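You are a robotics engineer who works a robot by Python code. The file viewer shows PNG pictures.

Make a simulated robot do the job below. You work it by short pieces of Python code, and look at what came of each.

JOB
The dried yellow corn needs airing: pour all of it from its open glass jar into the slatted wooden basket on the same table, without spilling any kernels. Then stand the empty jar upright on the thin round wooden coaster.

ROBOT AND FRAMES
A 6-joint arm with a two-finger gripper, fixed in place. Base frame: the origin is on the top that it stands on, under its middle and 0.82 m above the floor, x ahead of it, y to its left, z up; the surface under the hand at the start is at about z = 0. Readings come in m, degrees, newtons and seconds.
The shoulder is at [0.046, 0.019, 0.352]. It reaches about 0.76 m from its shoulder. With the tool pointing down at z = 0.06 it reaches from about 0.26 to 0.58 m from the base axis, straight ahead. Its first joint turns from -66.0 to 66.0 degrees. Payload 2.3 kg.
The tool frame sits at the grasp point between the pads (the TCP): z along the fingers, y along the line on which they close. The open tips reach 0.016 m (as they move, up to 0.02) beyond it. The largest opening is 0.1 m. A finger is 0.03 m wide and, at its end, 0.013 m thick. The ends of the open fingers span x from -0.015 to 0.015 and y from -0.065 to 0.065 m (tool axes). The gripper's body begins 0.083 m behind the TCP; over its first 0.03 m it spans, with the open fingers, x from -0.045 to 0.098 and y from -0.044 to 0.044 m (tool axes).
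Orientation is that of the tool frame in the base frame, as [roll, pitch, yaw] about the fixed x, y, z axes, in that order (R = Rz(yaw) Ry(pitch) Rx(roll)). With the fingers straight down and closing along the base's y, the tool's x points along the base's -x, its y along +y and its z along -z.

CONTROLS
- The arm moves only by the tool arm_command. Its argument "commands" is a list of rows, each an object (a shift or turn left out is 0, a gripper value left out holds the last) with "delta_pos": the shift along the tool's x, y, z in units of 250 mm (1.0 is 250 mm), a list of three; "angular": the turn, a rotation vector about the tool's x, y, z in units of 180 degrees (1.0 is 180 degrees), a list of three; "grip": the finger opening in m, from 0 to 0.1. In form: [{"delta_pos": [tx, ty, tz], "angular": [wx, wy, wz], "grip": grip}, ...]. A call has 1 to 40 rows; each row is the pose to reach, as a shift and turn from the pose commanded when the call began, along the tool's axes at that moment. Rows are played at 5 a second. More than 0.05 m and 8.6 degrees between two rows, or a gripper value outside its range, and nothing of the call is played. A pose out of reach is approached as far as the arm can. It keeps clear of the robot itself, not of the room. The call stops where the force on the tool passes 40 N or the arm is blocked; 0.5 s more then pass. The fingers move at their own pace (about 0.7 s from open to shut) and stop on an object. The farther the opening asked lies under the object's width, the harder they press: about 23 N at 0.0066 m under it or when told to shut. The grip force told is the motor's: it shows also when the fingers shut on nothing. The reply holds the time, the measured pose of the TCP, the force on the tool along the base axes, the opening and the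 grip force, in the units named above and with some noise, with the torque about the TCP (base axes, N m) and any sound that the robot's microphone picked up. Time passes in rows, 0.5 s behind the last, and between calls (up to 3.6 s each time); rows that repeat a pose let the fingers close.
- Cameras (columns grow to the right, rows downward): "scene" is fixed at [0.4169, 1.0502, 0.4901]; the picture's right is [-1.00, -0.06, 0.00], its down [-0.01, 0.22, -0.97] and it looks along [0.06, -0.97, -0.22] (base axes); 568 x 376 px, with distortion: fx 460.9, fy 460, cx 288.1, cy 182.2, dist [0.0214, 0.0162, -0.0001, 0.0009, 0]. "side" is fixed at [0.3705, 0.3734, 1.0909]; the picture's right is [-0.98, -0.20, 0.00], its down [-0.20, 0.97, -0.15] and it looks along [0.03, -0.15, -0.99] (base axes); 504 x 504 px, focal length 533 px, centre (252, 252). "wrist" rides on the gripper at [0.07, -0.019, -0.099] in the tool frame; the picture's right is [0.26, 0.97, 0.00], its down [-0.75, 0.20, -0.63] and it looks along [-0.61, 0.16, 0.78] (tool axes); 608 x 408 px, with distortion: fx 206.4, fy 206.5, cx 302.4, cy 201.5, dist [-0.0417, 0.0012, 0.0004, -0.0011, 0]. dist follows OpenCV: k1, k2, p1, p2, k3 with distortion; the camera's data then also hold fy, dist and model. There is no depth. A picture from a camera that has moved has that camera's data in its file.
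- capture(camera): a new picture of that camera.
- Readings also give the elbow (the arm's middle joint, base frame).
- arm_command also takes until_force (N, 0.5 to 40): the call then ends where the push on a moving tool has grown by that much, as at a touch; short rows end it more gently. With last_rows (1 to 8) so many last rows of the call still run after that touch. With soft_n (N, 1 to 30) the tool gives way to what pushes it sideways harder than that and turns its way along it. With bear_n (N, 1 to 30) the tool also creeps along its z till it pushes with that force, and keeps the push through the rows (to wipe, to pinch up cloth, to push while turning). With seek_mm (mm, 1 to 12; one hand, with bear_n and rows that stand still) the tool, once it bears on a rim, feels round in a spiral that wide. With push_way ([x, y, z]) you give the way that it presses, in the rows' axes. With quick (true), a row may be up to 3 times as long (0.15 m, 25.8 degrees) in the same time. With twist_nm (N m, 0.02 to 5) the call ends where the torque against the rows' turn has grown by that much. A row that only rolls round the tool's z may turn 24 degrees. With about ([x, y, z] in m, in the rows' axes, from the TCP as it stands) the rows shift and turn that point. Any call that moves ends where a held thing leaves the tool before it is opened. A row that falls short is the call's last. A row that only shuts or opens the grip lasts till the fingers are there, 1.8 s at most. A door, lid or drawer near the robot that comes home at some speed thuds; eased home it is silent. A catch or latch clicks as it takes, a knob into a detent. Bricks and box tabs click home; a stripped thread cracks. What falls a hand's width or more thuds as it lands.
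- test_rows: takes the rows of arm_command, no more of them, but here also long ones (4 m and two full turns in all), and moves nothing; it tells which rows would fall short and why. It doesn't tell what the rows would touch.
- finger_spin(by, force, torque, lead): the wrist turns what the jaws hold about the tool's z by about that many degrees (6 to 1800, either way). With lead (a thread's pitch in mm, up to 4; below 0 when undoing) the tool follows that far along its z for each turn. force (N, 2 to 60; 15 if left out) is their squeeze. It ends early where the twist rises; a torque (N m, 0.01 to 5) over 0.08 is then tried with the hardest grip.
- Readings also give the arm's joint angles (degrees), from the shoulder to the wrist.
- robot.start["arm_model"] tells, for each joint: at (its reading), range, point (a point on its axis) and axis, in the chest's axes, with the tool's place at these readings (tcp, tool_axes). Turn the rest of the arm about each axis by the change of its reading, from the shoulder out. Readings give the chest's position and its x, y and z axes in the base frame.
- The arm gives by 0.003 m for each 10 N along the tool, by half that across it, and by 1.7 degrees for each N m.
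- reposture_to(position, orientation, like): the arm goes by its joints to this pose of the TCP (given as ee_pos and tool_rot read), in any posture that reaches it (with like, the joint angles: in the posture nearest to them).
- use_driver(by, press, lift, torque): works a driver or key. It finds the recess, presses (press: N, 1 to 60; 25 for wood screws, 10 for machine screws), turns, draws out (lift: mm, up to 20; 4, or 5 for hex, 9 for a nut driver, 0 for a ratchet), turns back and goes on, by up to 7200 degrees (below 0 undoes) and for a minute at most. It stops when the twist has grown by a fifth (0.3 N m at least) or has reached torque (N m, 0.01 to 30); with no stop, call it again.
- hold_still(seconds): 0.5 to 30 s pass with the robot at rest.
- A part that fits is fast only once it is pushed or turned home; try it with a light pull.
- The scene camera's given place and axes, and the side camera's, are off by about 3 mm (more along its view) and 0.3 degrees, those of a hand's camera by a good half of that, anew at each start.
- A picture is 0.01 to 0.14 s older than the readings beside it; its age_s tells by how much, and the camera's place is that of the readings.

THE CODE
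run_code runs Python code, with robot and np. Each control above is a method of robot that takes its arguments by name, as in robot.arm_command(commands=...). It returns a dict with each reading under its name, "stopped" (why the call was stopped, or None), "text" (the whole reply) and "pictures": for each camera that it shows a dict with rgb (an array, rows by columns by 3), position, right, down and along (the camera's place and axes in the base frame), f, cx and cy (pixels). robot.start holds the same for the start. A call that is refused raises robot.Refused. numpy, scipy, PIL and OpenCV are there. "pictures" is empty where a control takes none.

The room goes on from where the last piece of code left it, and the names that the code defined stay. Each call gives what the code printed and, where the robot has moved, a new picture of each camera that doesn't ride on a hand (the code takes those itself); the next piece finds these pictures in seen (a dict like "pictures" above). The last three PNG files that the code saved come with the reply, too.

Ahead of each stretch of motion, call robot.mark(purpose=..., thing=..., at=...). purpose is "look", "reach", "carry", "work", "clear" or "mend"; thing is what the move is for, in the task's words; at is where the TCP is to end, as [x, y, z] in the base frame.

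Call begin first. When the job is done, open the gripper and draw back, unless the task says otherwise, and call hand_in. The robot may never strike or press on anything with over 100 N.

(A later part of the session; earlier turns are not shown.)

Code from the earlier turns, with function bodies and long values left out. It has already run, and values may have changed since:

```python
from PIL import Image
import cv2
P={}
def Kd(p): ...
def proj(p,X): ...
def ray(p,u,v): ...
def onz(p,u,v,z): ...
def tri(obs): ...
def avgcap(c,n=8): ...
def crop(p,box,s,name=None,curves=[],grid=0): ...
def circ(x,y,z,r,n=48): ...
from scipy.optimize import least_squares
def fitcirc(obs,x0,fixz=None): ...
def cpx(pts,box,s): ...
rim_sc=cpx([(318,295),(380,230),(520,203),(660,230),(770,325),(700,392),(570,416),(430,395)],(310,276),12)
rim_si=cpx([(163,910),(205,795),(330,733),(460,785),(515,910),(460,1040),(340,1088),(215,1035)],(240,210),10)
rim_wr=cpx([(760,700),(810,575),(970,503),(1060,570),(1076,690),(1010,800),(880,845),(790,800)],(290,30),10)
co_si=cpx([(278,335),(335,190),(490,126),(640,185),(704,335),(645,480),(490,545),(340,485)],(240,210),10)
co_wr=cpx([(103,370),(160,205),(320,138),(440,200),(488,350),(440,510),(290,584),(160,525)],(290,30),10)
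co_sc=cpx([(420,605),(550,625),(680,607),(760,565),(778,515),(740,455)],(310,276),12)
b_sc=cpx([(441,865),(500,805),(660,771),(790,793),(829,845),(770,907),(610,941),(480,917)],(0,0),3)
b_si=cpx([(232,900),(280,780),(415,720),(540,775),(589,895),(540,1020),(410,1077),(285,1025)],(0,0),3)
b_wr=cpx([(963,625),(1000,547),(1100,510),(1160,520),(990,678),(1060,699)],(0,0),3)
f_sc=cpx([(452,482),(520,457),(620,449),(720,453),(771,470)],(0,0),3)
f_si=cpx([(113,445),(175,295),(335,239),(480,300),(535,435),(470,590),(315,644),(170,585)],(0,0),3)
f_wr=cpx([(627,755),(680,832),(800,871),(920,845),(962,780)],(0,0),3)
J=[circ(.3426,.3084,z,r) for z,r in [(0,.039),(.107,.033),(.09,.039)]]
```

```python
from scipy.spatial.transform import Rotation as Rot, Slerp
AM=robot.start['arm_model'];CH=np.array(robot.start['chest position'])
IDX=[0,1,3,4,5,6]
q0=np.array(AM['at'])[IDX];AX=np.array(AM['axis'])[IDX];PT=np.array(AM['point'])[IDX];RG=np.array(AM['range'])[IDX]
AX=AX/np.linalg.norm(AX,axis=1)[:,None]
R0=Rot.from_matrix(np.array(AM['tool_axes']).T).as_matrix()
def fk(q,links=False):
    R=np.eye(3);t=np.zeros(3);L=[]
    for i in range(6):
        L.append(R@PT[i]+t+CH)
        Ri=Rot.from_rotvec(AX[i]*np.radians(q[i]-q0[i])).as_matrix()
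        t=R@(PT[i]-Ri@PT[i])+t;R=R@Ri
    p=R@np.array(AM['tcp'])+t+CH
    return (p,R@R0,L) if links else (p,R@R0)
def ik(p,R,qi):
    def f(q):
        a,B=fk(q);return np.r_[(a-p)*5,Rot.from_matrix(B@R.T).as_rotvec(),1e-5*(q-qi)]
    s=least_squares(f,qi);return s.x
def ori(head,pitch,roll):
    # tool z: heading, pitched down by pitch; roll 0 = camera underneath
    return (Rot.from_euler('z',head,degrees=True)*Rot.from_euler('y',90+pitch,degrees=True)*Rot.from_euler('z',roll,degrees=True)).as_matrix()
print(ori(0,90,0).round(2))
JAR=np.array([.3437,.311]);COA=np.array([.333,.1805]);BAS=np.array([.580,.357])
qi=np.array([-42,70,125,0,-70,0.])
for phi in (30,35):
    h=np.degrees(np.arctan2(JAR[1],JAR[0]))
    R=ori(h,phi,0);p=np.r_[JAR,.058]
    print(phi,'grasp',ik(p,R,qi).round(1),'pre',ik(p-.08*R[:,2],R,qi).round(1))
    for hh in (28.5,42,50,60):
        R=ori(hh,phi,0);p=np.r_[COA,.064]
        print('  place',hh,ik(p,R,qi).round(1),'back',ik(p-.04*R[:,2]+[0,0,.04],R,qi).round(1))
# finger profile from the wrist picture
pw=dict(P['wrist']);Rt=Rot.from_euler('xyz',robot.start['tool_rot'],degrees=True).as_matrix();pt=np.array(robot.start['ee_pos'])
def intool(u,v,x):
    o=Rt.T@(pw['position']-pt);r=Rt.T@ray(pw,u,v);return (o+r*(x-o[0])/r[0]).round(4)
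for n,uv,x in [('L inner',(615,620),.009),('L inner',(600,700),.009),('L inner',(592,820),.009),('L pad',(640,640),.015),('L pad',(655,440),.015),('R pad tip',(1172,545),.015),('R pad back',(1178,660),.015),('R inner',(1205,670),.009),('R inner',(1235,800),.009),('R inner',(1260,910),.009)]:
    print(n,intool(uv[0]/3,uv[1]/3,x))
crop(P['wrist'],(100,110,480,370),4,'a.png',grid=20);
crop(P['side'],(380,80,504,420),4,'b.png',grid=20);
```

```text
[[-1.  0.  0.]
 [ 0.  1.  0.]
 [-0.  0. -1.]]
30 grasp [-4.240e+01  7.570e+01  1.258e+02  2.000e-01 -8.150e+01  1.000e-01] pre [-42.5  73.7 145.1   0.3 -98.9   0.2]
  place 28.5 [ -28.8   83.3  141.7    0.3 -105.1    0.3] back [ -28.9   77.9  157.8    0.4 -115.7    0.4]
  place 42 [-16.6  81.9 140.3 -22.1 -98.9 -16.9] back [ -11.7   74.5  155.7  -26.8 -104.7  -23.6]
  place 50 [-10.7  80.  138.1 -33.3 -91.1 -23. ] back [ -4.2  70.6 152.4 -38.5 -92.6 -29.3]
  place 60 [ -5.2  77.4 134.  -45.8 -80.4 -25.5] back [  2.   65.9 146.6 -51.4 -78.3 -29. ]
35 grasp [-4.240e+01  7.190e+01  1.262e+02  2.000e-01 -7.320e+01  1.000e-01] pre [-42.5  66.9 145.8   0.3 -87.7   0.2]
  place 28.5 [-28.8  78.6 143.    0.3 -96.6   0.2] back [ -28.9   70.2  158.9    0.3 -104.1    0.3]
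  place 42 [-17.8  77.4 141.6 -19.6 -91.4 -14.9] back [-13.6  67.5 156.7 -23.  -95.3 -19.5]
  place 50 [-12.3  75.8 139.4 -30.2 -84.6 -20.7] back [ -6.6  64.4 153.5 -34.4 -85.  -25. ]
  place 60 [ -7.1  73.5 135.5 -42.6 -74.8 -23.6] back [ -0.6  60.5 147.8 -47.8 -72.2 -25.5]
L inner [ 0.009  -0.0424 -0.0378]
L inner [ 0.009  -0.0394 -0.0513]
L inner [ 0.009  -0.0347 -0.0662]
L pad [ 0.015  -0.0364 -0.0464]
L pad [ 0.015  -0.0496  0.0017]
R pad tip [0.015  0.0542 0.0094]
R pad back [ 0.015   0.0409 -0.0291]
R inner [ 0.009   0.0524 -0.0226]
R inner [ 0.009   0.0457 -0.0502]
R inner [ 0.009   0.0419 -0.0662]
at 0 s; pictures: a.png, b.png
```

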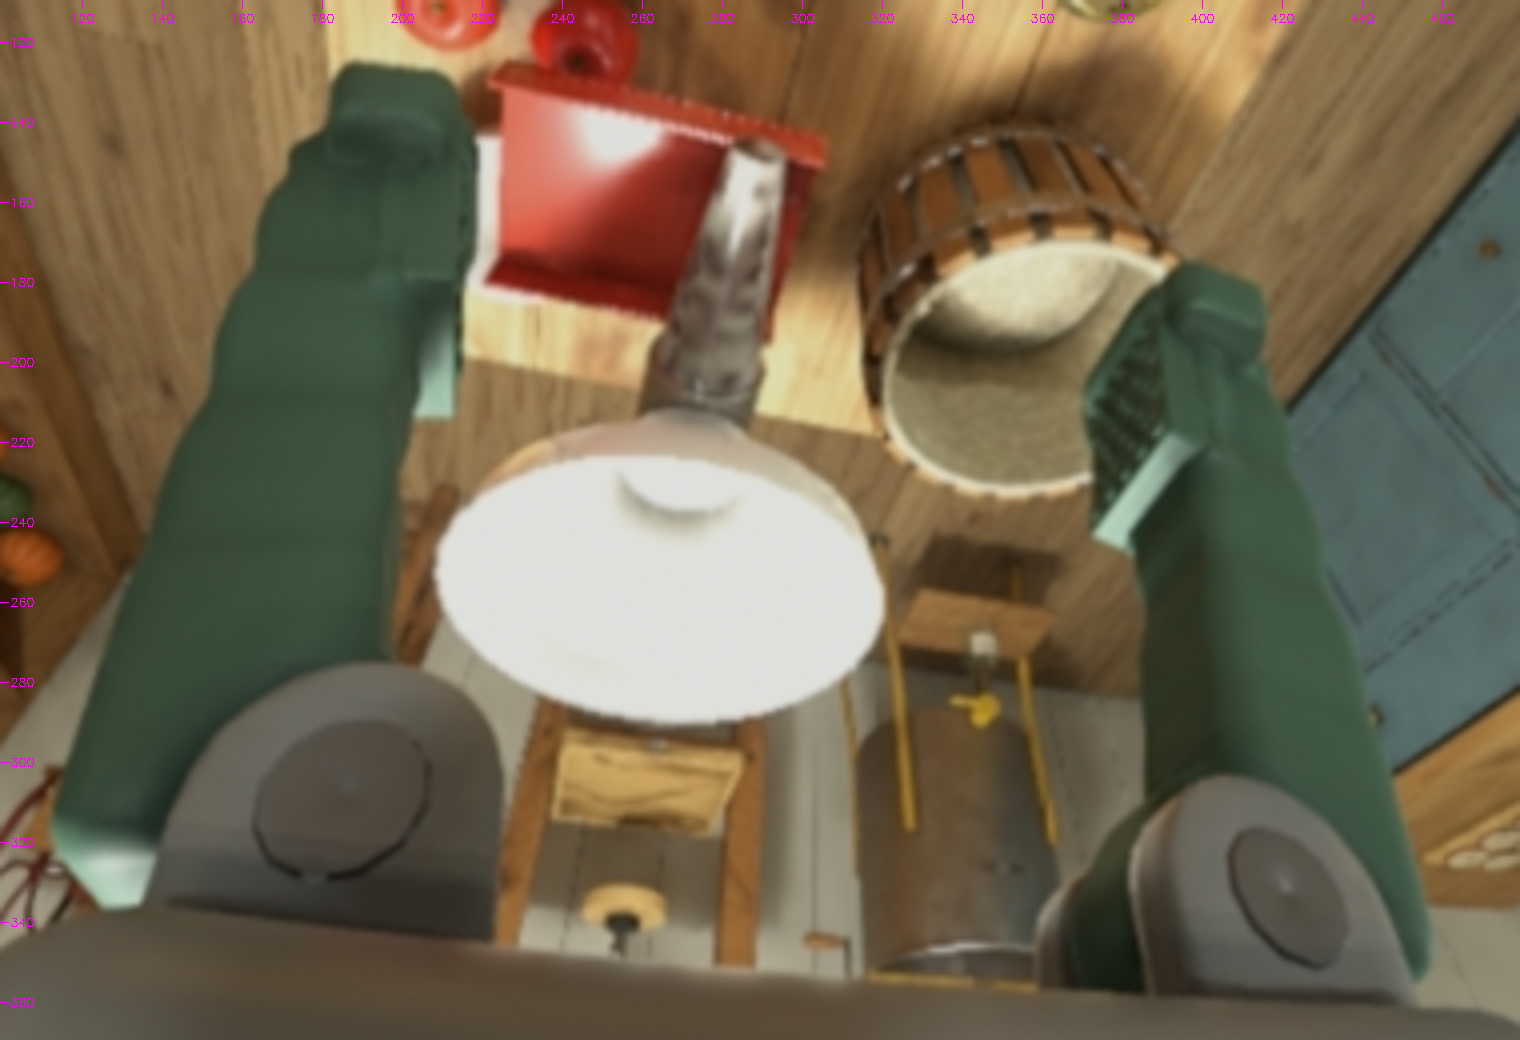

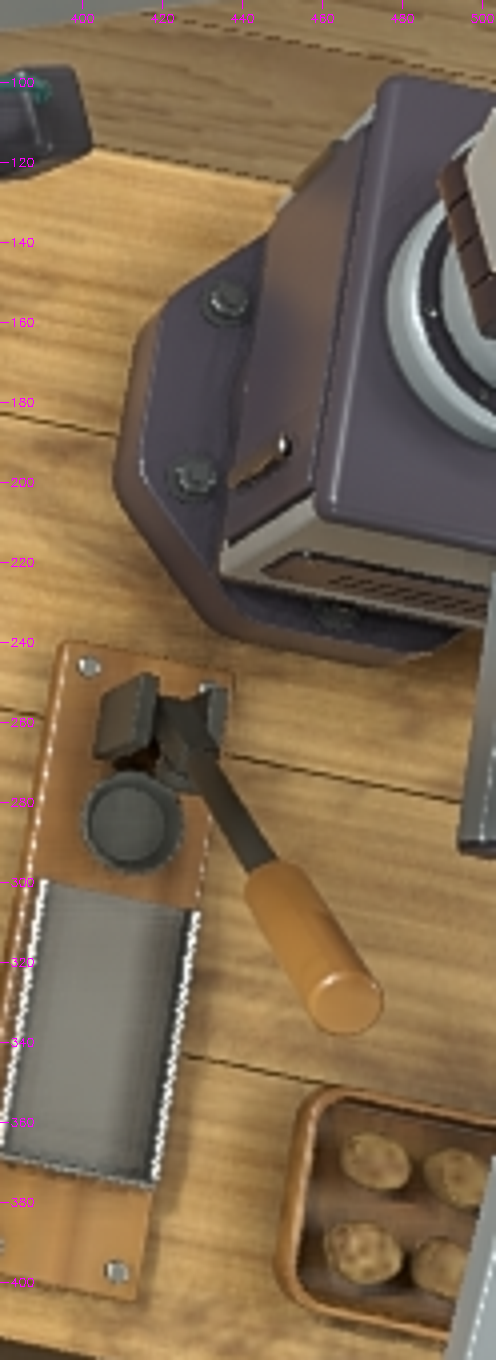

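```python
for n,uv,x in [('R tip +',(1163,288),.015),('R back +',(1172,432),.015),('R tip -',(1085,392),-.015),('R back -',(1095,540),-.015),('L tip +',(462,100),.015),('L back +',(455,280),.015),('L back -',(452,418),-.015)]:
    a=cpx([uv],(100,110),4)[0];print(n,intool(a[0],a[1],x))
PHI=30.;HG=.057
def box(x,y,z,n=4):
    return np.array([[a,b,c] for a in np.linspace(*x,n) for b in np.linspace(*y,n) for c in np.linspace(*z,n)])
def cylz(r,z0,z1,n=5): return np.vstack([circ(0,0,z,r,16) for z in np.linspace(z0,z1,n)])
FING=np.vstack([box((-.015,.015),(s*.04,s*.062),(-.03,.018),3) for s in(-1,1)]+[box((-.01,.01),(s*.03,s*.055),(-.085,-.03),3) for s in(-1,1)])
HAND=np.vstack([FING,box((-.046,.03),(-.046,.046),(-.125,-.083),5),box((.06,.099),(-.04,.0),(-.125,-.09),4),cylz(.04,-.25,-.125)])
def jarpts():
    return np.vstack([circ(0,0,z,r,24) for z,r in [(0,.037),(.005,.0395),(.03,.0395),(.06,.0395),(.09,.0395),(.11,.034)]])
Rg=ori(0,PHI,0)
JT=(jarpts()-[0,0,HG])@Rg   # jar in tool frame
U=Rg.T@np.array([0,0,1.]);MOUTH=U*(.11-HG)
def seg(X,a,b):
    a=np.array(a);b=np.array(b);t=np.clip((X-a)@(b-a)/((b-a)@(b-a)),0,1);return np.linalg.norm(X-a-t[:,None]*(b-a),axis=1)
def rev(X,c,prof):
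    r=np.linalg.norm(X[:,:2]-c,axis=1);Y=np.c_[r,X[:,2],0*r]
    return np.min([seg(Y,(*prof[i],0),(*prof[i+1],0)) for i in range(len(prof)-1)],0)
def boxd(X,lo,hi): return np.linalg.norm(np.maximum(0,np.maximum(np.array(lo)-X,X-np.array(hi))),axis=1)
def clear(X):
    return dict(basket=(rev(X,BAS,[(.106,0),(.106,.153)])-.01).min(),
      funnel=rev(X,[.637,.147],[(0,.331),(.106,.331),(.104,.315),(.05,.27),(.04,.225),(0,.225)]).min(),
      mill=min(boxd(X,(.455,.02,.12),(.59,.19,.225)).min(),boxd(X,(.58,.1,0),(.8,.2,.23)).min()),
      lever=(seg(X,(.072,.177,.09),(.076,.306,.337))-.018).min(),
      cracker=boxd(X,(.03,.125,0),(.122,.447,.1)).min(),
      tomato=boxd(X,(.365,-.09,0),(.53,.065,.065)).min(),
      base=boxd(X,(-.1,-.085,0),(.09,.085,.21)).min(),table=X[:,2].min())
def armpts(q):
    _,_,L=fk(q,True);out=[]
    for t in np.linspace(0,1,8):
        c=L[2]*(1-t)+L[4]*t
        out+= [c+.045*d for d in np.vstack([np.eye(3),-np.eye(3),np.array([[a,b,cc] for a in(-1,1) for b in(-1,1) for cc in(-1,1)])/3**.5])]
    return np.array(out)
def report(poses,qi,jar=True,every=1):
    q=np.array(qi,float);mins={}
    for i,(p,R) in enumerate(poses):
        q=ik(p,R,q)
        ch=clear(np.vstack([HAND@R.T+p,armpts(q)]))
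        if jar: ch.update({'j_'+k:v for k,v in clear(JT@R.T+p).items()})
        for k,v in ch.items(): mins[k]=min(mins.get(k,9),v)
        u=R@U;tilt=np.degrees(np.arccos(u[2]));d=np.array([0,0,-1.])+u*u[2];d/=max(np.linalg.norm(d),1e-6)
        lip=p+R@MOUTH+.032*d
        k=min(ch,key=ch.get)
        if i%every==0 or i==len(poses)-1: print(i,p.round(3),q.round(0),'tilt %.0f dir %.0f'%(tilt,np.degrees(np.arctan2(u[1],u[0]))),'lip',(lip-np.r_[BAS,0]).round(3),k,round(ch[k],3))
    print({k:round(float(v),3) for k,v in mins.items() if v<.08});return q
def lippose(lip,R):
    u=R@U;d=np.array([0,0,-1.])+u*u[2];d/=np.linalg.norm(d)
    return np.array(lip)-R@MOUTH-.032*d
for head in (25,32):
  poses=[]
  for roll,pitch,lip in [(45,22,(.0,.035,.265)),(60,18,(0,.03,.245)),(75,15,(0,.025,.225)),(90,12,(0,.02,.205)),(105,9,(0,.02,.195)),(120,6,(0,.02,.19)),(135,3,(0,.015,.18)),(150,0,(0,.01,.175)),(162,-2,(0,.01,.17))]:
    R=ori(head,pitch,roll);poses.append((lippose(np.r_[BAS,0]+lip,R),R))
  report(poses,[-35,50,80,0,-50,40])
```

```text
R tip + [0.015  0.054  0.0094]
R back + [ 0.015   0.0416 -0.0272]
R tip - [-0.015   0.0581  0.019 ]
R back - [-0.015   0.0493 -0.0186]
L tip + [ 0.015  -0.0556  0.0148]
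L back + [ 0.015  -0.0426 -0.0272]
L back - [-0.015  -0.0462 -0.0179]
0 [0.576 0.451 0.246] [-43.  66.  61.  51. -22.   3.] tilt 41 dir -86 lip [0.    0.035 0.265] j_basket 0.016
1 [0.579 0.449 0.241] [-43.  67.  62.  40. -27.  29.] tilt 56 dir -89 lip [0.    0.03  0.245] j_basket 0.017
2 [0.582 0.443 0.237] [-42.  68.  64.  33. -31.  50.] tilt 70 dir -92 lip [0.    0.025 0.225] basket 0.017
3 [0.584 0.433 0.231] [-41.  69.  66.  27. -37.  71.] tilt 84 dir -94 lip [0.    0.02  0.205] basket 0.01
4 [0.586 0.424 0.234] [-40.  70.  69.  24. -41.  89.] tilt 98 dir -97 lip [0.    0.02  0.195] basket 0.014
5 [0.587 0.413 0.24 ] [-39.  69.  72.  20. -46. 107.] tilt 112 dir -101 lip [0.   0.02 0.19] basket 0.025
6 [0.587 0.395 0.237] [-38.  69.  75.  16. -53. 126.] tilt 126 dir -106 lip [0.    0.015 0.18 ] basket 0.016
7 [0.585 0.377 0.236] [-36.  70.  79.  13. -60. 143.] tilt 139 dir -114 lip [0.    0.01  0.175] basket 0.01
8 [0.581 0.368 0.232] [-36.  71.  81.  12. -64. 156.] tilt 147 dir -125 lip [0.   0.01 0.17] basket 0.007
{'basket': 0.007, 'mill': 0.069, 'j_basket': 0.016}
0 [0.569 0.45  0.246] [-41.  63.  67.  25. -20.  24.] tilt 41 dir -79 lip [0.    0.035 0.265] j_basket 0.016
1 [0.572 0.448 0.241] [-41.  65.  68.  19. -26.  46.] tilt 56 dir -82 lip [0.    0.03  0.245] j_basket 0.017
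2 [0.575 0.443 0.237] [-40.  66.  69.  15. -31.  64.] tilt 70 dir -85 lip [0.    0.025 0.225] basket 0.017
3 [0.578 0.433 0.231] [-39.  68.  71.  11. -37.  82.] tilt 84 dir -87 lip [0.    0.02  0.205] basket 0.01
4 [0.58  0.425 0.234] [-38.  68.  72.   9. -42.  99.] tilt 98 dir -90 lip [0.    0.02  0.195] basket 0.014
5 [0.583 0.414 0.24 ] [-37.  68.  75.   7. -47. 116.] tilt 112 dir -94 lip [0.   0.02 0.19] basket 0.025
6 [0.584 0.396 0.237] [-35.  69.  77.   4. -53. 133.] tilt 126 dir -99 lip [0.    0.015 0.18 ] basket 0.016
7 [0.583 0.378 0.236] [-33.  69.  80.   2. -60. 149.] tilt 139 dir -107 lip [0.    0.01  0.175] basket 0.01
8 [0.581 0.369 0.232] [-33.  70.  82.   1. -64. 162.] tilt 147 dir -118 lip [0.   0.01 0.17] basket 0.008
{'basket': 0.008, 'mill': 0.047, 'j_basket': 0.016}
at 0 s; pictures: none, as the robot has not moved
```

```python
from scipy.interpolate import CubicSpline, PchipInterpolator
def meas(r): return np.array(r['ee_pos']),Rot.from_euler('xyz',r['tool_rot'],degrees=True).as_matrix()
CMD=meas(robot.start)
def mkrows(poses,grip=None,base=None):
    p0,R0_=base if base is not None else CMD
    rows=[];pp,RR=p0,R0_;mx=[0,0]
    for i,(p,R) in enumerate(poses):
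        row={'delta_pos':(R0_.T@(p-p0)/.25).tolist(),'angular':(Rot.from_matrix(R0_.T@R).as_rotvec()/np.pi).tolist()}
        if grip is not None: row['grip']=float(grip[i] if hasattr(grip,'__len__') else grip)
        rows.append(row)
        mx=[max(mx[0],np.linalg.norm(p-pp)),max(mx[1],np.degrees(Rot.from_matrix(RR.T@R).magnitude()))];pp,RR=p,R
    print('rows',len(rows),'max step',np.round(mx,3));return rows
def go(poses,grip=None,**kw):
    global CMD,last
    last=robot.arm_command(commands=mkrows(poses,grip),**kw)
    print(last['text']);print('stopped:',last['stopped'])
    CMD=poses[-1] if not last['stopped'] else meas(last)
    return last
def ease(n,a=.25,b=.25):
    t=np.linspace(0,1,2001);v=np.minimum(1,np.minimum((t+1e-9)/max(a,1e-9),(1-t+1e-9)/max(b,1e-9)));s=np.cumsum(v);s=(s-s[0])/(s[-1]-s[0])
    return np.interp(np.arange(1,n+1)/n,t,s)
HEAD=np.degrees(np.arctan2(JAR[1],JAR[0]))
RG_=ori(HEAD,PHI,0);PG=np.r_[JAR,HG]
PRE=PG-.062*RG_[:,2]+[0,0,.012]
qpre=ik(PRE,RG_,np.array([-42,70,140,0,-90,0.]));print(qpre)
# in-plane path: radius, height, pitch of the TCP; first and last joint blend along
az0=np.degrees(np.arctan2(CMD[0][1],CMD[0][0]))
app=[]
for s in ease(18):
    q=q0+(qpre-q0)*s
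    app.append(fk(q))
app[-1]=(PRE,RG_)
report(app,q0,jar=False)
t=robot.test_rows(commands=mkrows(app,.1));print(t['text'])
```

```text
[-42.48683175  71.23440142 142.62553061   0.3047488  -93.86214249
   0.20424542]
0 [0.367 0.151 0.458] [-23.  15.  72.   0.  93.  22.] tilt 59 dir 0 lip [-0.151 -0.206  0.457] funnel 0.186
1 [0.379 0.16  0.442] [-23.  17.  73.   0.  88.  22.] tilt 58 dir 1 lip [-0.14  -0.197  0.443] funnel 0.166
2 [0.396 0.174 0.416] [-24.  19.  76.   0.  80.  21.] tilt 56 dir 2 lip [-0.122 -0.181  0.419] funnel 0.135
3 [0.416 0.193 0.378] [-25.  22.  80.   0.  69.  20.] tilt 53 dir 4 lip [-0.102 -0.16   0.385] funnel 0.096
4 [0.435 0.215 0.332] [-26.  26.  86.   0.  56.  18.] tilt 48 dir 5 lip [-0.084 -0.136  0.343] funnel 0.07
5 [0.447 0.236 0.286] [-28.  30.  91.   0.  42.  16.] tilt 44 dir 7 lip [-0.074 -0.113  0.302] mill 0.035
6 [0.452 0.254 0.243] [-29.  35.  96.   0.  28.  15.] tilt 40 dir 9 lip [-0.071 -0.094  0.264] mill 0.004
7 [0.45  0.268 0.204] [-31.  39. 102.   0.  14.  13.] tilt 35 dir 11 lip [-0.075 -0.078  0.229] mill 0.013
8 [0.442 0.279 0.17 ] [-32.  43. 107.  -0.   0.  12.] tilt 31 dir 13 lip [-0.085 -0.066  0.199] basket 0.024
9 [0.429 0.287 0.141] [-34.  47. 112.   0. -14.  10.] tilt 26 dir 15 lip [-0.1   -0.057  0.174] basket 0.033
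10 [0.412 0.291 0.118] [-35.  51. 117.   0. -28.   8.] tilt 22 dir 16 lip [-0.12  -0.052  0.155] basket 0.041
11 [0.392 0.292 0.101] [-37.  56. 123.   0. -42.   6.] tilt 17 dir 18 lip [-0.144 -0.051  0.142] basket 0.055
12 [0.37  0.29  0.092] [-38.  60. 128.   0. -56.   5.] tilt 13 dir 19 lip [-0.17  -0.053  0.136] table 0.065
13 [0.347 0.286 0.089] [-40.  64. 133.   0. -69.   3.] tilt 8 dir 21 lip [-0.197 -0.057  0.137] table 0.063
14 [0.328 0.282 0.091] [-41.  67. 137.   0. -80.   2.] tilt 5 dir 22 lip [-0.219 -0.062  0.141] table 0.059
15 [0.314 0.278 0.095] [-42.  69. 140.   0. -88.   1.] tilt 2 dir 23 lip [-0.234 -0.066  0.147] table 0.059
16 [0.306 0.276 0.099] [-42.  71. 142.   0. -92.   0.] tilt 1 dir 24 lip [-0.244 -0.068  0.151] base 0.053
code5:42: RuntimeWarning: invalid value encountered in arccos
  u=R@U;tilt=np.degrees(np.arccos(u[2]));d=np.array([0,0,-1.])+u*u[2];d/=max(np.linalg.norm(d),1e-6)
17 [0.304 0.275 0.1  ] [-42.  71. 143.   0. -94.   0.] tilt nan dir -33 lip [-0.276 -0.082  0.153] base 0.05
{'basket': 0.024, 'funnel': 0.062, 'mill': 0.004, 'lever': 0.062, 'cracker': 0.065, 'base': 0.05, 'table': 0.059}
rows 18 max step [0.055 5.404]
every row is in reach
at 0 s; pictures: scene, side
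```

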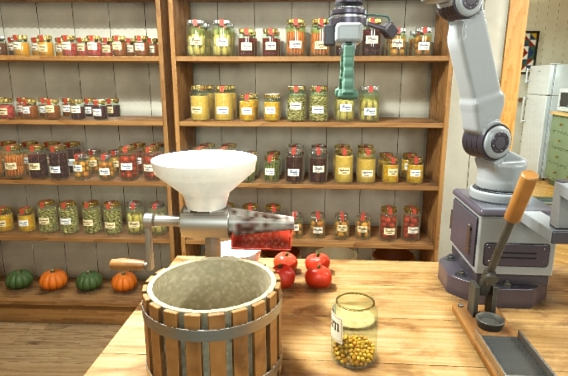

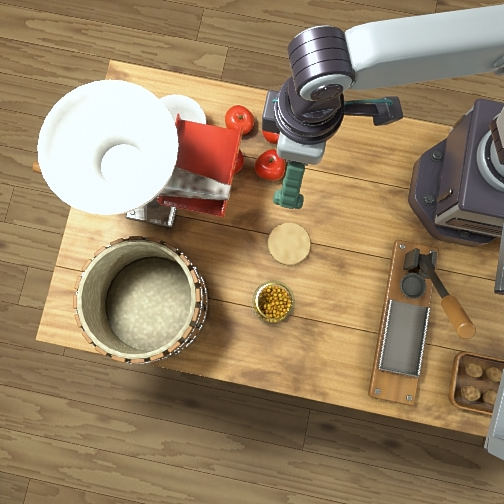

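```python
def inplane(r,z,pitch,az,roll):
    return np.array([r*np.cos(np.radians(az)),r*np.sin(np.radians(az)),z]),ori(az,pitch,roll)
r0=np.hypot(*CMD[0][:2])
print(Rot.from_matrix(inplane(r0,.463,90,az0,22.4)[1].T@CMD[1]).magnitude())
K=np.array([[r0,CMD[0][2],90,az0,22.4],[.413,.31,67,35,8],[.423,.195,50,41.3,.8],[.428,.125,38.5,HEAD,0]])
sp=PchipInterpolator([0,.47,.8,1],K)
app=[inplane(*sp(s)) for s in ease(15,.2,.3)]
report(app,q0,jar=False)
JW=jarpts()+np.r_[JAR,0]
print('to jar',[round(float(np.linalg.norm((HAND@R.T+p)[:,None]-JW[None],axis=2).min()),3) for p,R in app[-5:]])
t=robot.test_rows(commands=mkrows(app,.1));print(t['text'])
```

```text
0.0034020300610915237
0 [0.362 0.153 0.458] [-23.  14.  73.  -0.  92.  22.] tilt 59 dir 1 lip [-0.156 -0.203  0.458] funnel 0.19
1 [0.36  0.162 0.444] [-24.  13.  78.  -0.  86.  21.] tilt 57 dir 3 lip [-0.158 -0.191  0.446] funnel 0.181
2 [0.357 0.178 0.421] [-27.  11.  87.  -0.  76.  18.] tilt 54 dir 7 lip [-0.162 -0.172  0.426] funnel 0.166
3 [0.353 0.195 0.392] [-29.   9.  97.  -0.  64.  15.] tilt 50 dir 12 lip [-0.168 -0.15   0.402] funnel 0.152
4 [0.348 0.211 0.363] [-31.   8. 105.  -0.  51.  13.] tilt 45 dir 16 lip [-0.174 -0.129  0.377] mill 0.139
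5 [0.343 0.226 0.333] [-34.   9. 114.  -0.  38.  10.] tilt 41 dir 20 lip [-0.182 -0.111  0.353] mill 0.116
6 [0.337 0.24  0.303] [-36.  10. 121.  -0.  25.   8.] tilt 36 dir 24 lip [-0.191 -0.094  0.327] mill 0.096
7 [0.33  0.254 0.273] [-38.  13. 128.  -1.  10.   6.] tilt 32 dir 29 lip [-0.201 -0.077  0.301] mill 0.085
8 [0.324 0.266 0.242] [-40.  19. 134.   1.  -6.   2.] tilt 27 dir 34 lip [-0.213 -0.061  0.274] mill 0.087
9 [0.319 0.276 0.21 ] [-41.  26. 139.   0. -23.   1.] tilt 22 dir 38 lip [-0.222 -0.05   0.247] mill 0.095
10 [0.317 0.281 0.18 ] [-42.  35. 142.   0. -40.   1.] tilt 18 dir 40 lip [-0.227 -0.046  0.221] mill 0.1
11 [0.317 0.285 0.156] [-42.  44. 143.   0. -53.   0.] tilt 14 dir 41 lip [-0.23  -0.044  0.2  ] lever 0.1
12 [0.317 0.286 0.139] [-42.  51. 143.   0. -62.   0.] tilt 11 dir 42 lip [-0.232 -0.043  0.185] cracker 0.089
13 [0.317 0.287 0.128] [-42.  55. 142.   0. -67.   0.] tilt 9 dir 42 lip [-0.233 -0.043  0.176] cracker 0.083
14 [0.317 0.287 0.125] [-42.  56. 142.   0. -69.   0.] tilt 8 dir 42 lip [-0.233 -0.043  0.173] cracker 0.081
{}
to jar [0.05, 0.029, 0.019, 0.014, 0.012]
rows 15 max step [0.034 6.842]
every row is in reach
at 0 s; pictures: scene, side
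```

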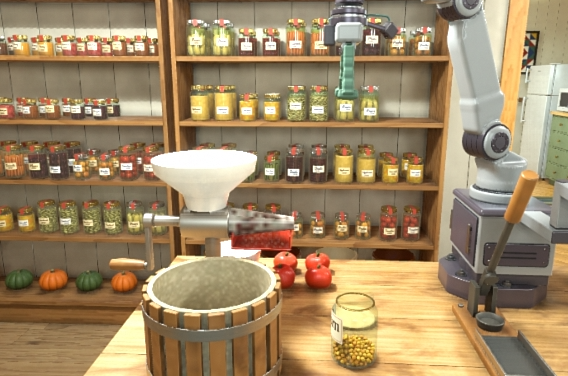

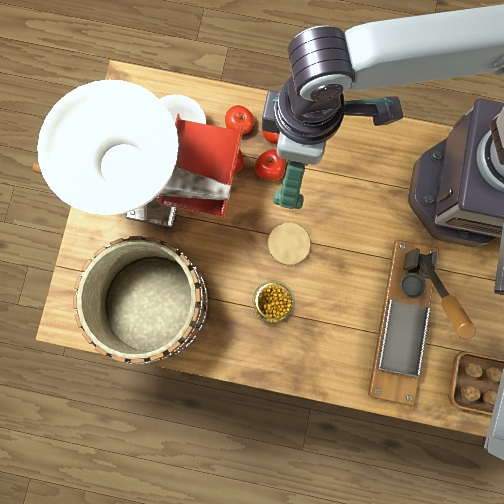

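```python
robot.mark(purpose="reach",thing="glass jar of corn",at=PG.round(4).tolist())
r=go(app,.1)
W1=avgcap('wrist',4)
Jc=[circ(*JAR,z,rr,72) for z,rr in [(0.003,.0395),(.1094,.0323),(.09,.0395)]]
crop(W1,(120,0,480,408),3,'a.png',Jc,grid=20);
```

```text
rows 15 max step [0.034 6.842]
time_s: 3.4
ee_pos: [0.3152, 0.2873, 0.1254]
tool_rot: [179.9, 51.7, -138.0]
contact_force: [-0.4, 0.1, -0.6]
wrist_torque: [-0.01, 0.02, 0.01]
finger_gap: 0.1
grip_force: 0.1
joint angles: [-42.1, 56.1, 0.0, 142.2, -0.2, -69.8, 0.0]
elbow: [0.2316, 0.2096, 0.4931]
joints allow a turn about the tool's z of: [170.0, -170.0]
chest position: [0.0007, -0.0013, 0.352]
chest axes: [[1.0, 0.0, 0.0], [0.0, 1.0, 0.0], [0.0, 0.0, 1.0]]
stopped: None
at 3 s; pictures: scene, side, a.png
```

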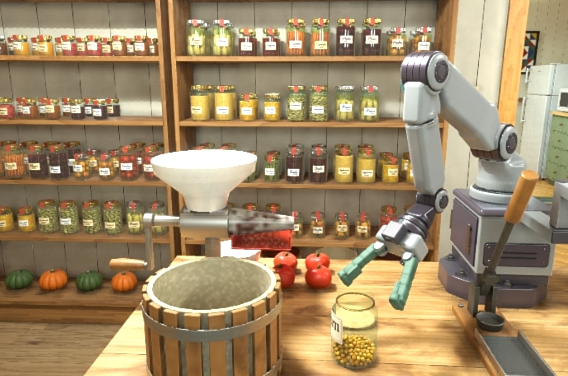

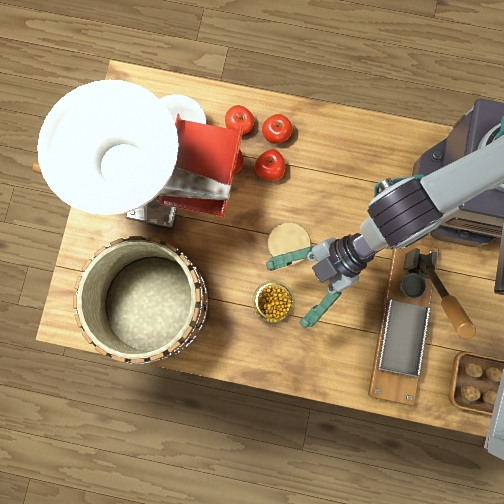

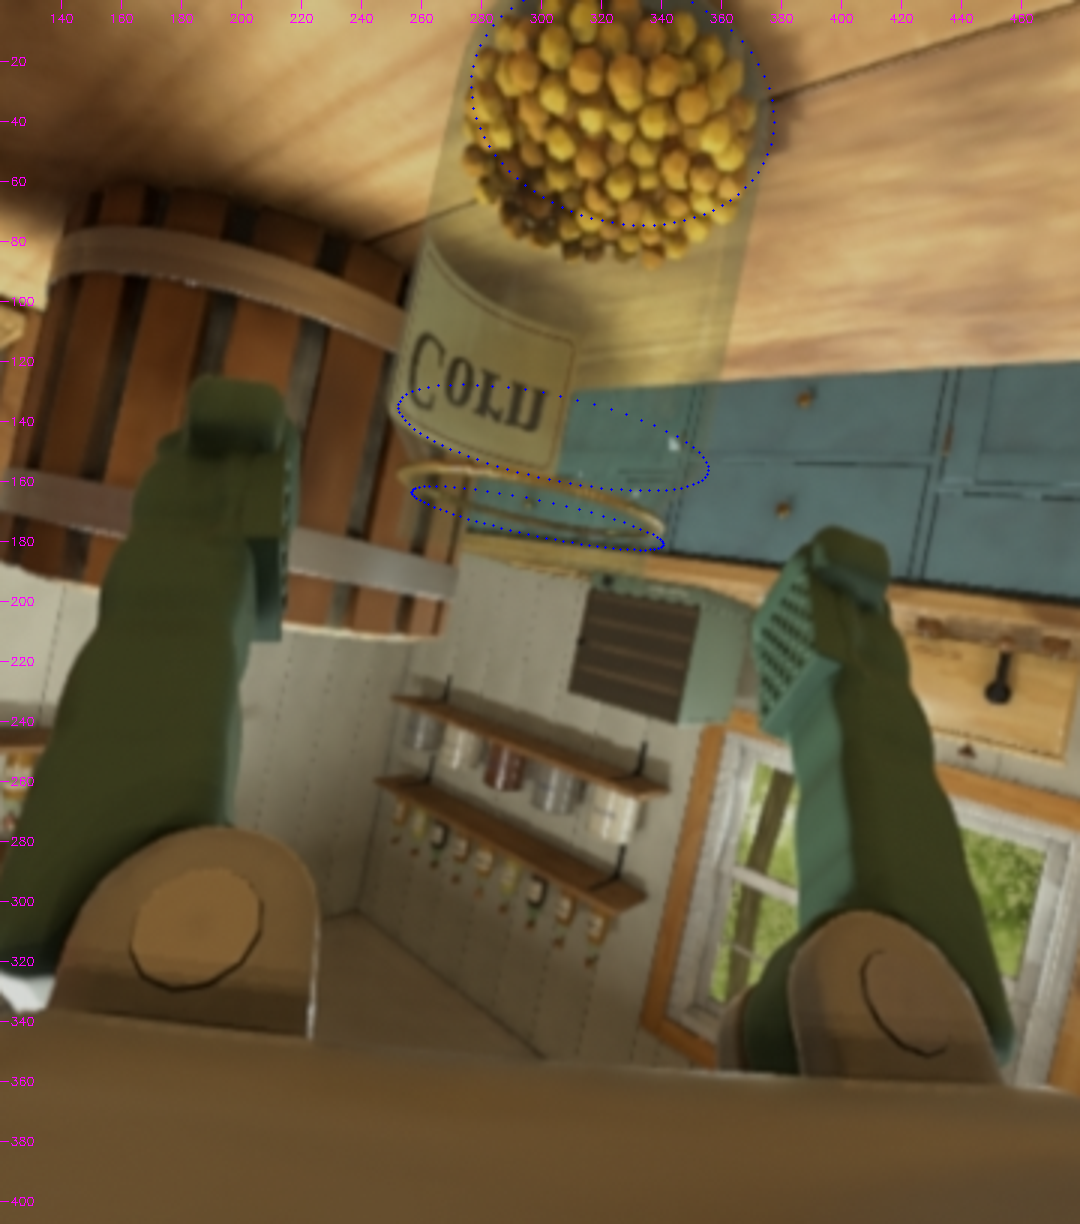

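```python
crop(W1,(230,0,400,210),6,'a.png',grid=10);
S1=avgcap('side',4);C1=avgcap('scene',4)
crop(S1,(240,210,380,345),7,'b.png',grid=10);
rim_w1=cpx([(401,474),(450,466),(540,478),(620,505),(663,530),(620,535),(530,518),(450,497)],(120,0),3)
print(fitcirc([(W1,rim_w1)],[.343,.311,.105,.033]))
print(fitcirc([(W1,rim_w1),(P['scene'],rim_sc),(P['wrist'],rim_wr)],[.343,.311,.105,.033]))
```

```text
(array([0.3052, 0.2648, 0.1151, 0.0207]), np.float64(0.7))
(array([0.344 , 0.309 , 0.106 , 0.0329]), np.float64(1.14))
at 3 s; pictures: a.png, b.png
```

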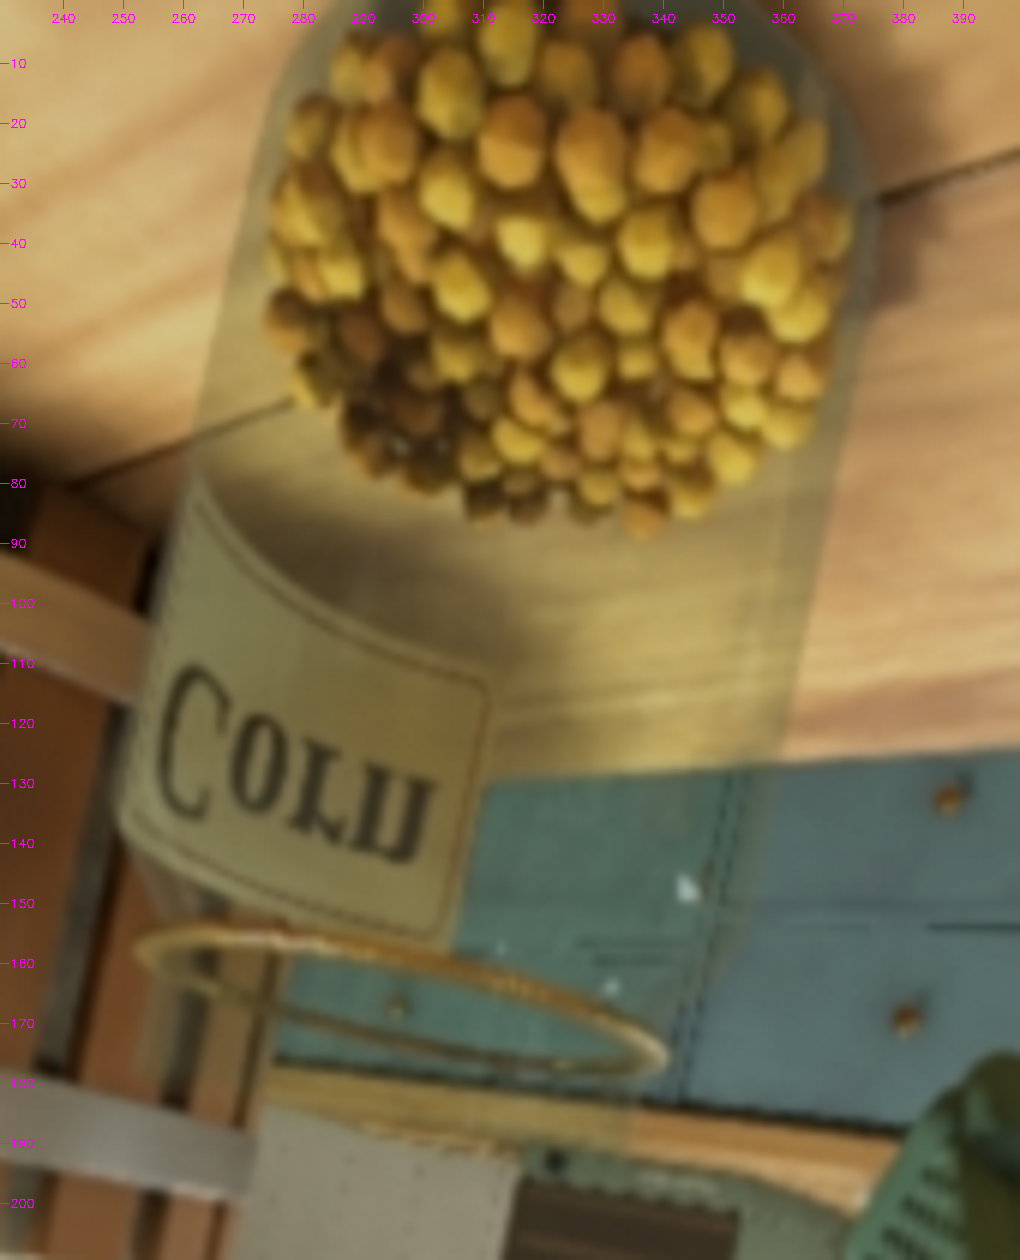

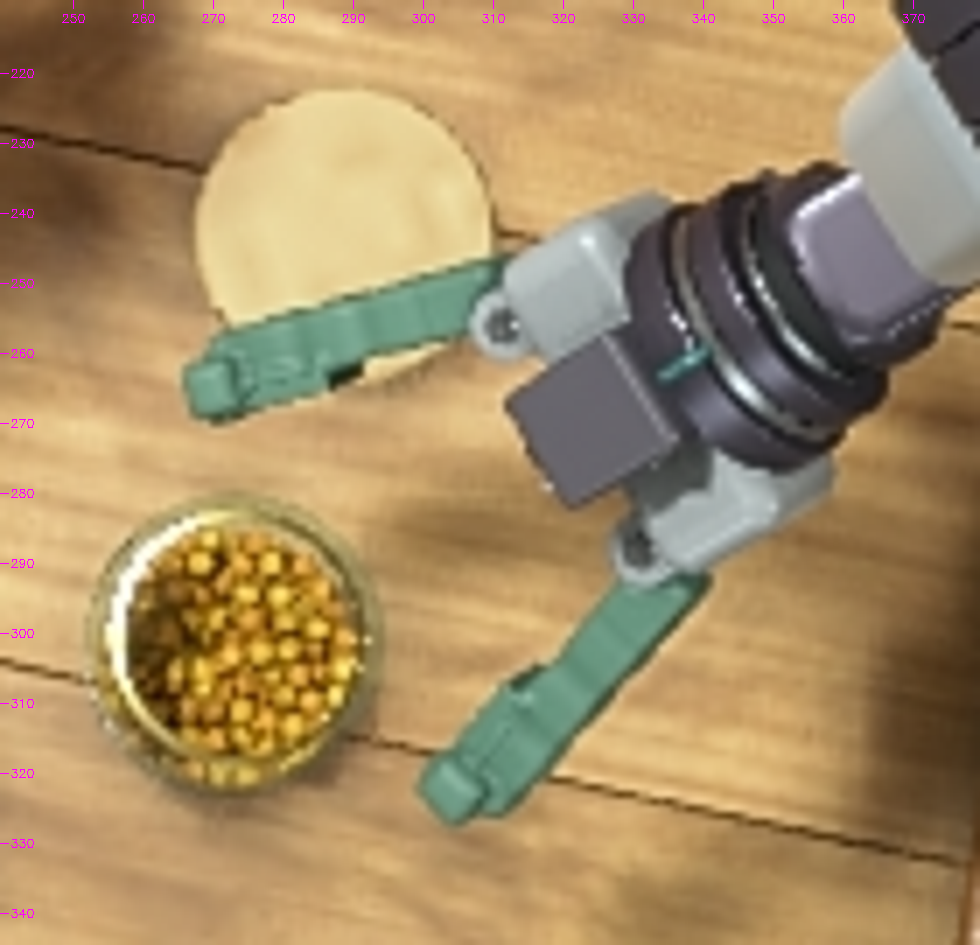

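```python
W1=avgcap('wrist',12);C1=avgcap('scene',12)
def enh(p,box,s,name,curves=[]):
    q=dict(p);a=p['rgb'].astype(float)
    b=(a[...,2]+5)/(a[...,1]+5)   # blue/green ratio shows the tinted glass
    x0,y0,x1,y1=box;sub=b[y0:y1,x0:x1];lo,hi=np.percentile(sub,[2,98])
    g=np.clip((b-lo)/(hi-lo),0,1)*255
    q['rgb']=np.repeat(g[...,None],3,2).astype(np.uint8)
    return crop(q,box,s,name,curves,grid=10)
a=crop(W1,(235,130,365,215),8,None,grid=10);b=enh(W1,(235,130,365,215),8,None)
Image.fromarray(np.vstack([a,b])).save('a.png')
a=crop(C1,(320,272,390,322),12,None,grid=10);b=enh(C1,(320,272,390,322),12,None)
Image.fromarray(np.vstack([a,b])).save('b.png')
# jar axis and radius from silhouette edges
def linedist(p,u,v,c):
    r=ray(p,u,v);n=np.array([-r[1],r[0]])/np.hypot(r[0],r[1]);return n@(np.array(c)-p['position'][:2])
Lw=cpx([(262,130),(222,300),(192,450),(150,620),(118,780)],(230,0),6);Rw=cpx([(876,260),(843,430),(812,600),(783,760)],(230,0),6)
Ls=cpx([(250,450),(252,700),(255,900)],(310,276),12);Rs=cpx([(815,460),(808,700),(803,900)],(310,276),12)
def f(x): return [abs(linedist(p,u,v,x[:2]))-x[2] for p,L in[(W1,Lw+Rw),(P['scene'],Ls+Rs)] for u,v in L]
s=least_squares(f,[.344,.31,.04]);print(s.x,np.round(s.fun,4))
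pm,Rm=meas(last)
tips=[onz(S1,*cpx([uv],(240,210),7)[0],.122) for uv in[(215,388),(455,790)]]
print('tips seen',np.mean(tips,0),'expected',pm+Rm@np.array([-.004,0,.008]),np.linalg.norm(tips[0]-tips[1]))
print('side ring',fitcirc([(P['side'],rim_si)],[.343,.31,.106,.033],fixz=.106))
```

```text
[0.34439062 0.30862466 0.04009675] [-0.0001  0.0001 -0.0004  0.0002 -0.0001 -0.0003 -0.0004 -0.0003 -0.
  0.0012  0.0001 -0.0009 -0.0002  0.0003  0.0009]
tips seen [0.32265361 0.28893571 0.122     ] expected [0.32169861 0.29317017 0.12358088] 0.12092012476422244
side ring (array([0.3443, 0.3055, 0.106 , 0.0325]), np.float64(0.07))
at 3 s; pictures: a.png, b.png
```

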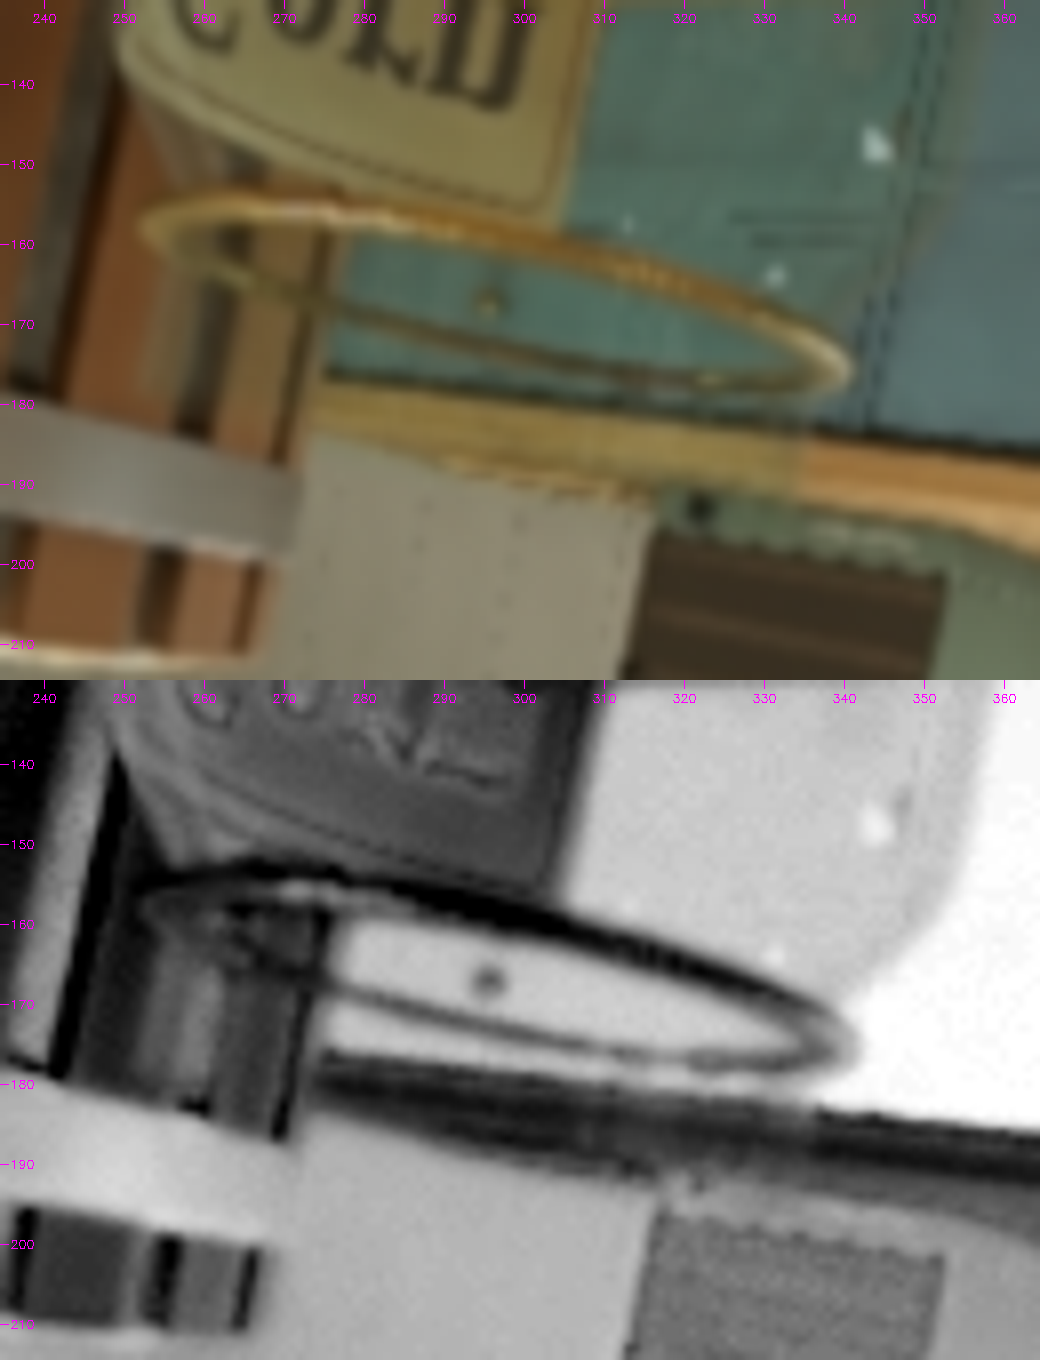

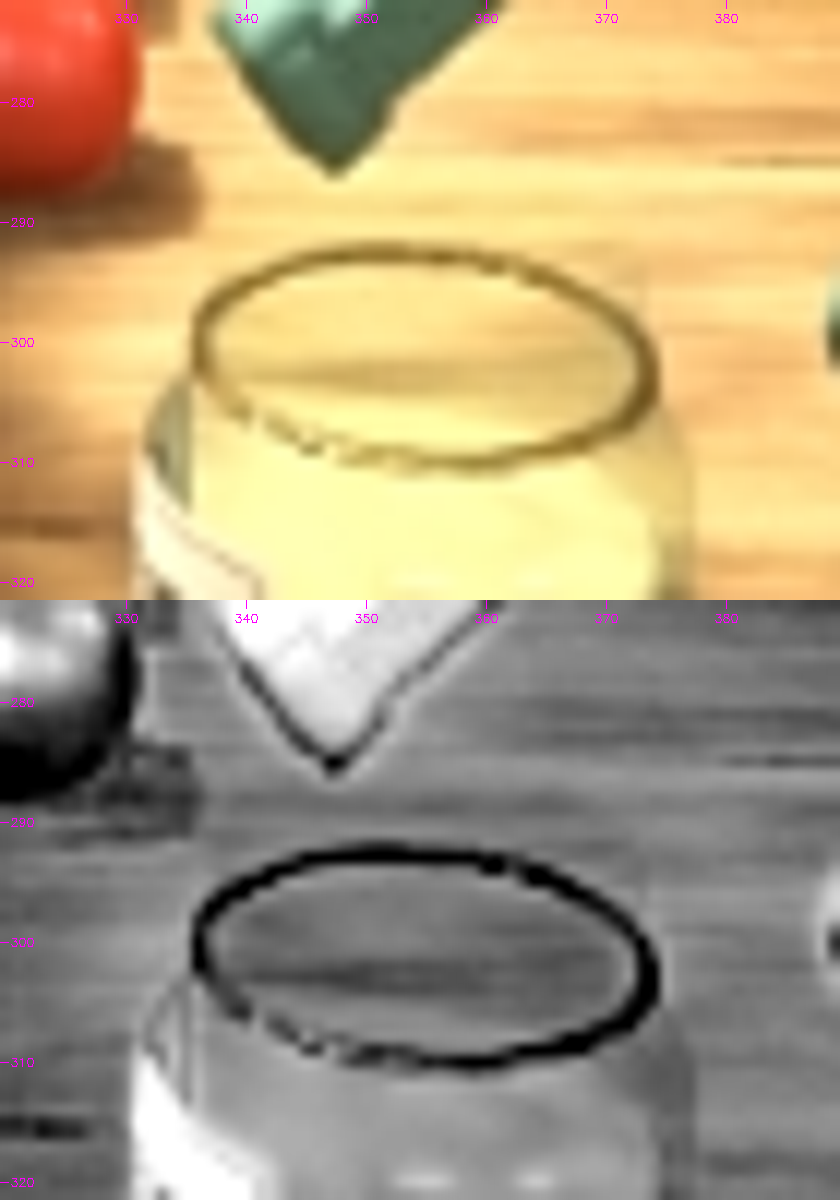

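```python
JAR=np.array([.344,.309]);HG=.058;JH=.121
HEAD=np.degrees(np.arctan2(JAR[1],JAR[0]));RG_=ori(HEAD,PHI,0)
hd=np.array([np.cos(np.radians(HEAD)),np.sin(np.radians(HEAD)),0])
PG=np.r_[JAR,HG]-.002*hd
def line(a,b,ss):
    sl=Slerp([0,1],Rot.from_matrix([a[1],b[1]]))
    return [(a[0]+(b[0]-a[0])*s,sl(min(1,s)).as_matrix()) for s in ss]
path=line(CMD,(PG,RG_),ease(7,.3,.5))
report(path,[-42,56,142,0,-70,0],jar=False)
robot.mark(purpose="reach",thing="glass jar of corn",at=PG.round(4).tolist())
r=go(path+[path[-1]]*2,[.1]*8+[0.])
W2=avgcap('wrist',4);C2=avgcap('scene',4);S2=avgcap('side',4)
crop(W2,(120,0,480,408),3,'a.png',grid=20);crop(C2,(290,226,450,376),7,'b.png',grid=20);crop(S2,(230,210,380,345),7,'c.png',grid=20);
```

```text
0 [0.319 0.288 0.121] [-42.  57. 141.   0. -70.   0.] tilt 8 dir 42 lip [-0.232 -0.042  0.169] cracker 0.081
1 [0.323 0.292 0.11 ] [-42.  61. 139.   0. -73.   0.] tilt 7 dir 42 lip [-0.229 -0.04   0.159] lever 0.081
2 [0.329 0.297 0.094] [-42.  66. 135.   0. -77.   0.] tilt 5 dir 42 lip [-0.224 -0.036  0.144] table 0.063
3 [0.335 0.301 0.078] [-42.  70. 132.   0. -79.   0.] tilt 3 dir 42 lip [-0.22  -0.033  0.13 ] table 0.044
4 [0.339 0.305 0.067] [-42.  73. 129.   0. -81.   0.] tilt 1 dir 42 lip [-0.216 -0.03   0.119] table 0.029
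5 [0.342 0.307 0.06 ] [-42.  75. 127.   0. -82.   0.] tilt 0 dir 42 lip [-0.214 -0.028  0.113] table 0.02
6 [0.343 0.308 0.058] [-42.  76. 126.   0. -82.   0.] tilt 0 dir -133 lip [-0.237 -0.049  0.111] table 0.017
{'basket': 0.08, 'lever': 0.065, 'cracker': 0.062, 'table': 0.017}
rows 9 max step [0.018 2.02 ]
time_s: 6.2
ee_pos: [0.3421, 0.3064, 0.06]
tool_rot: [-179.9, 60.0, -138.0]
contact_force: [-0.9, 0.0, 0.2]
mean force: [-0.23, 0.51, -0.19]
wrist_torque: [-0.05, -0.04, 0.04]
finger_gap: 0.0811
grip_force: 22.7
joint angles: [-41.8, 75.7, 0.0, 126.7, -0.1, -82.4, -0.1]
elbow: [0.2605, 0.2285, 0.4014]
joints allow a turn about the tool's z of: [170.0, -170.0]
chest position: [0.0007, -0.0013, 0.352]
chest axes: [[1.0, 0.0, 0.0], [0.0, 1.0, 0.0], [0.0, 0.0, 1.0]]
stopped: None
at 6 s; pictures: scene, side, a.png, b.png, c.png
```

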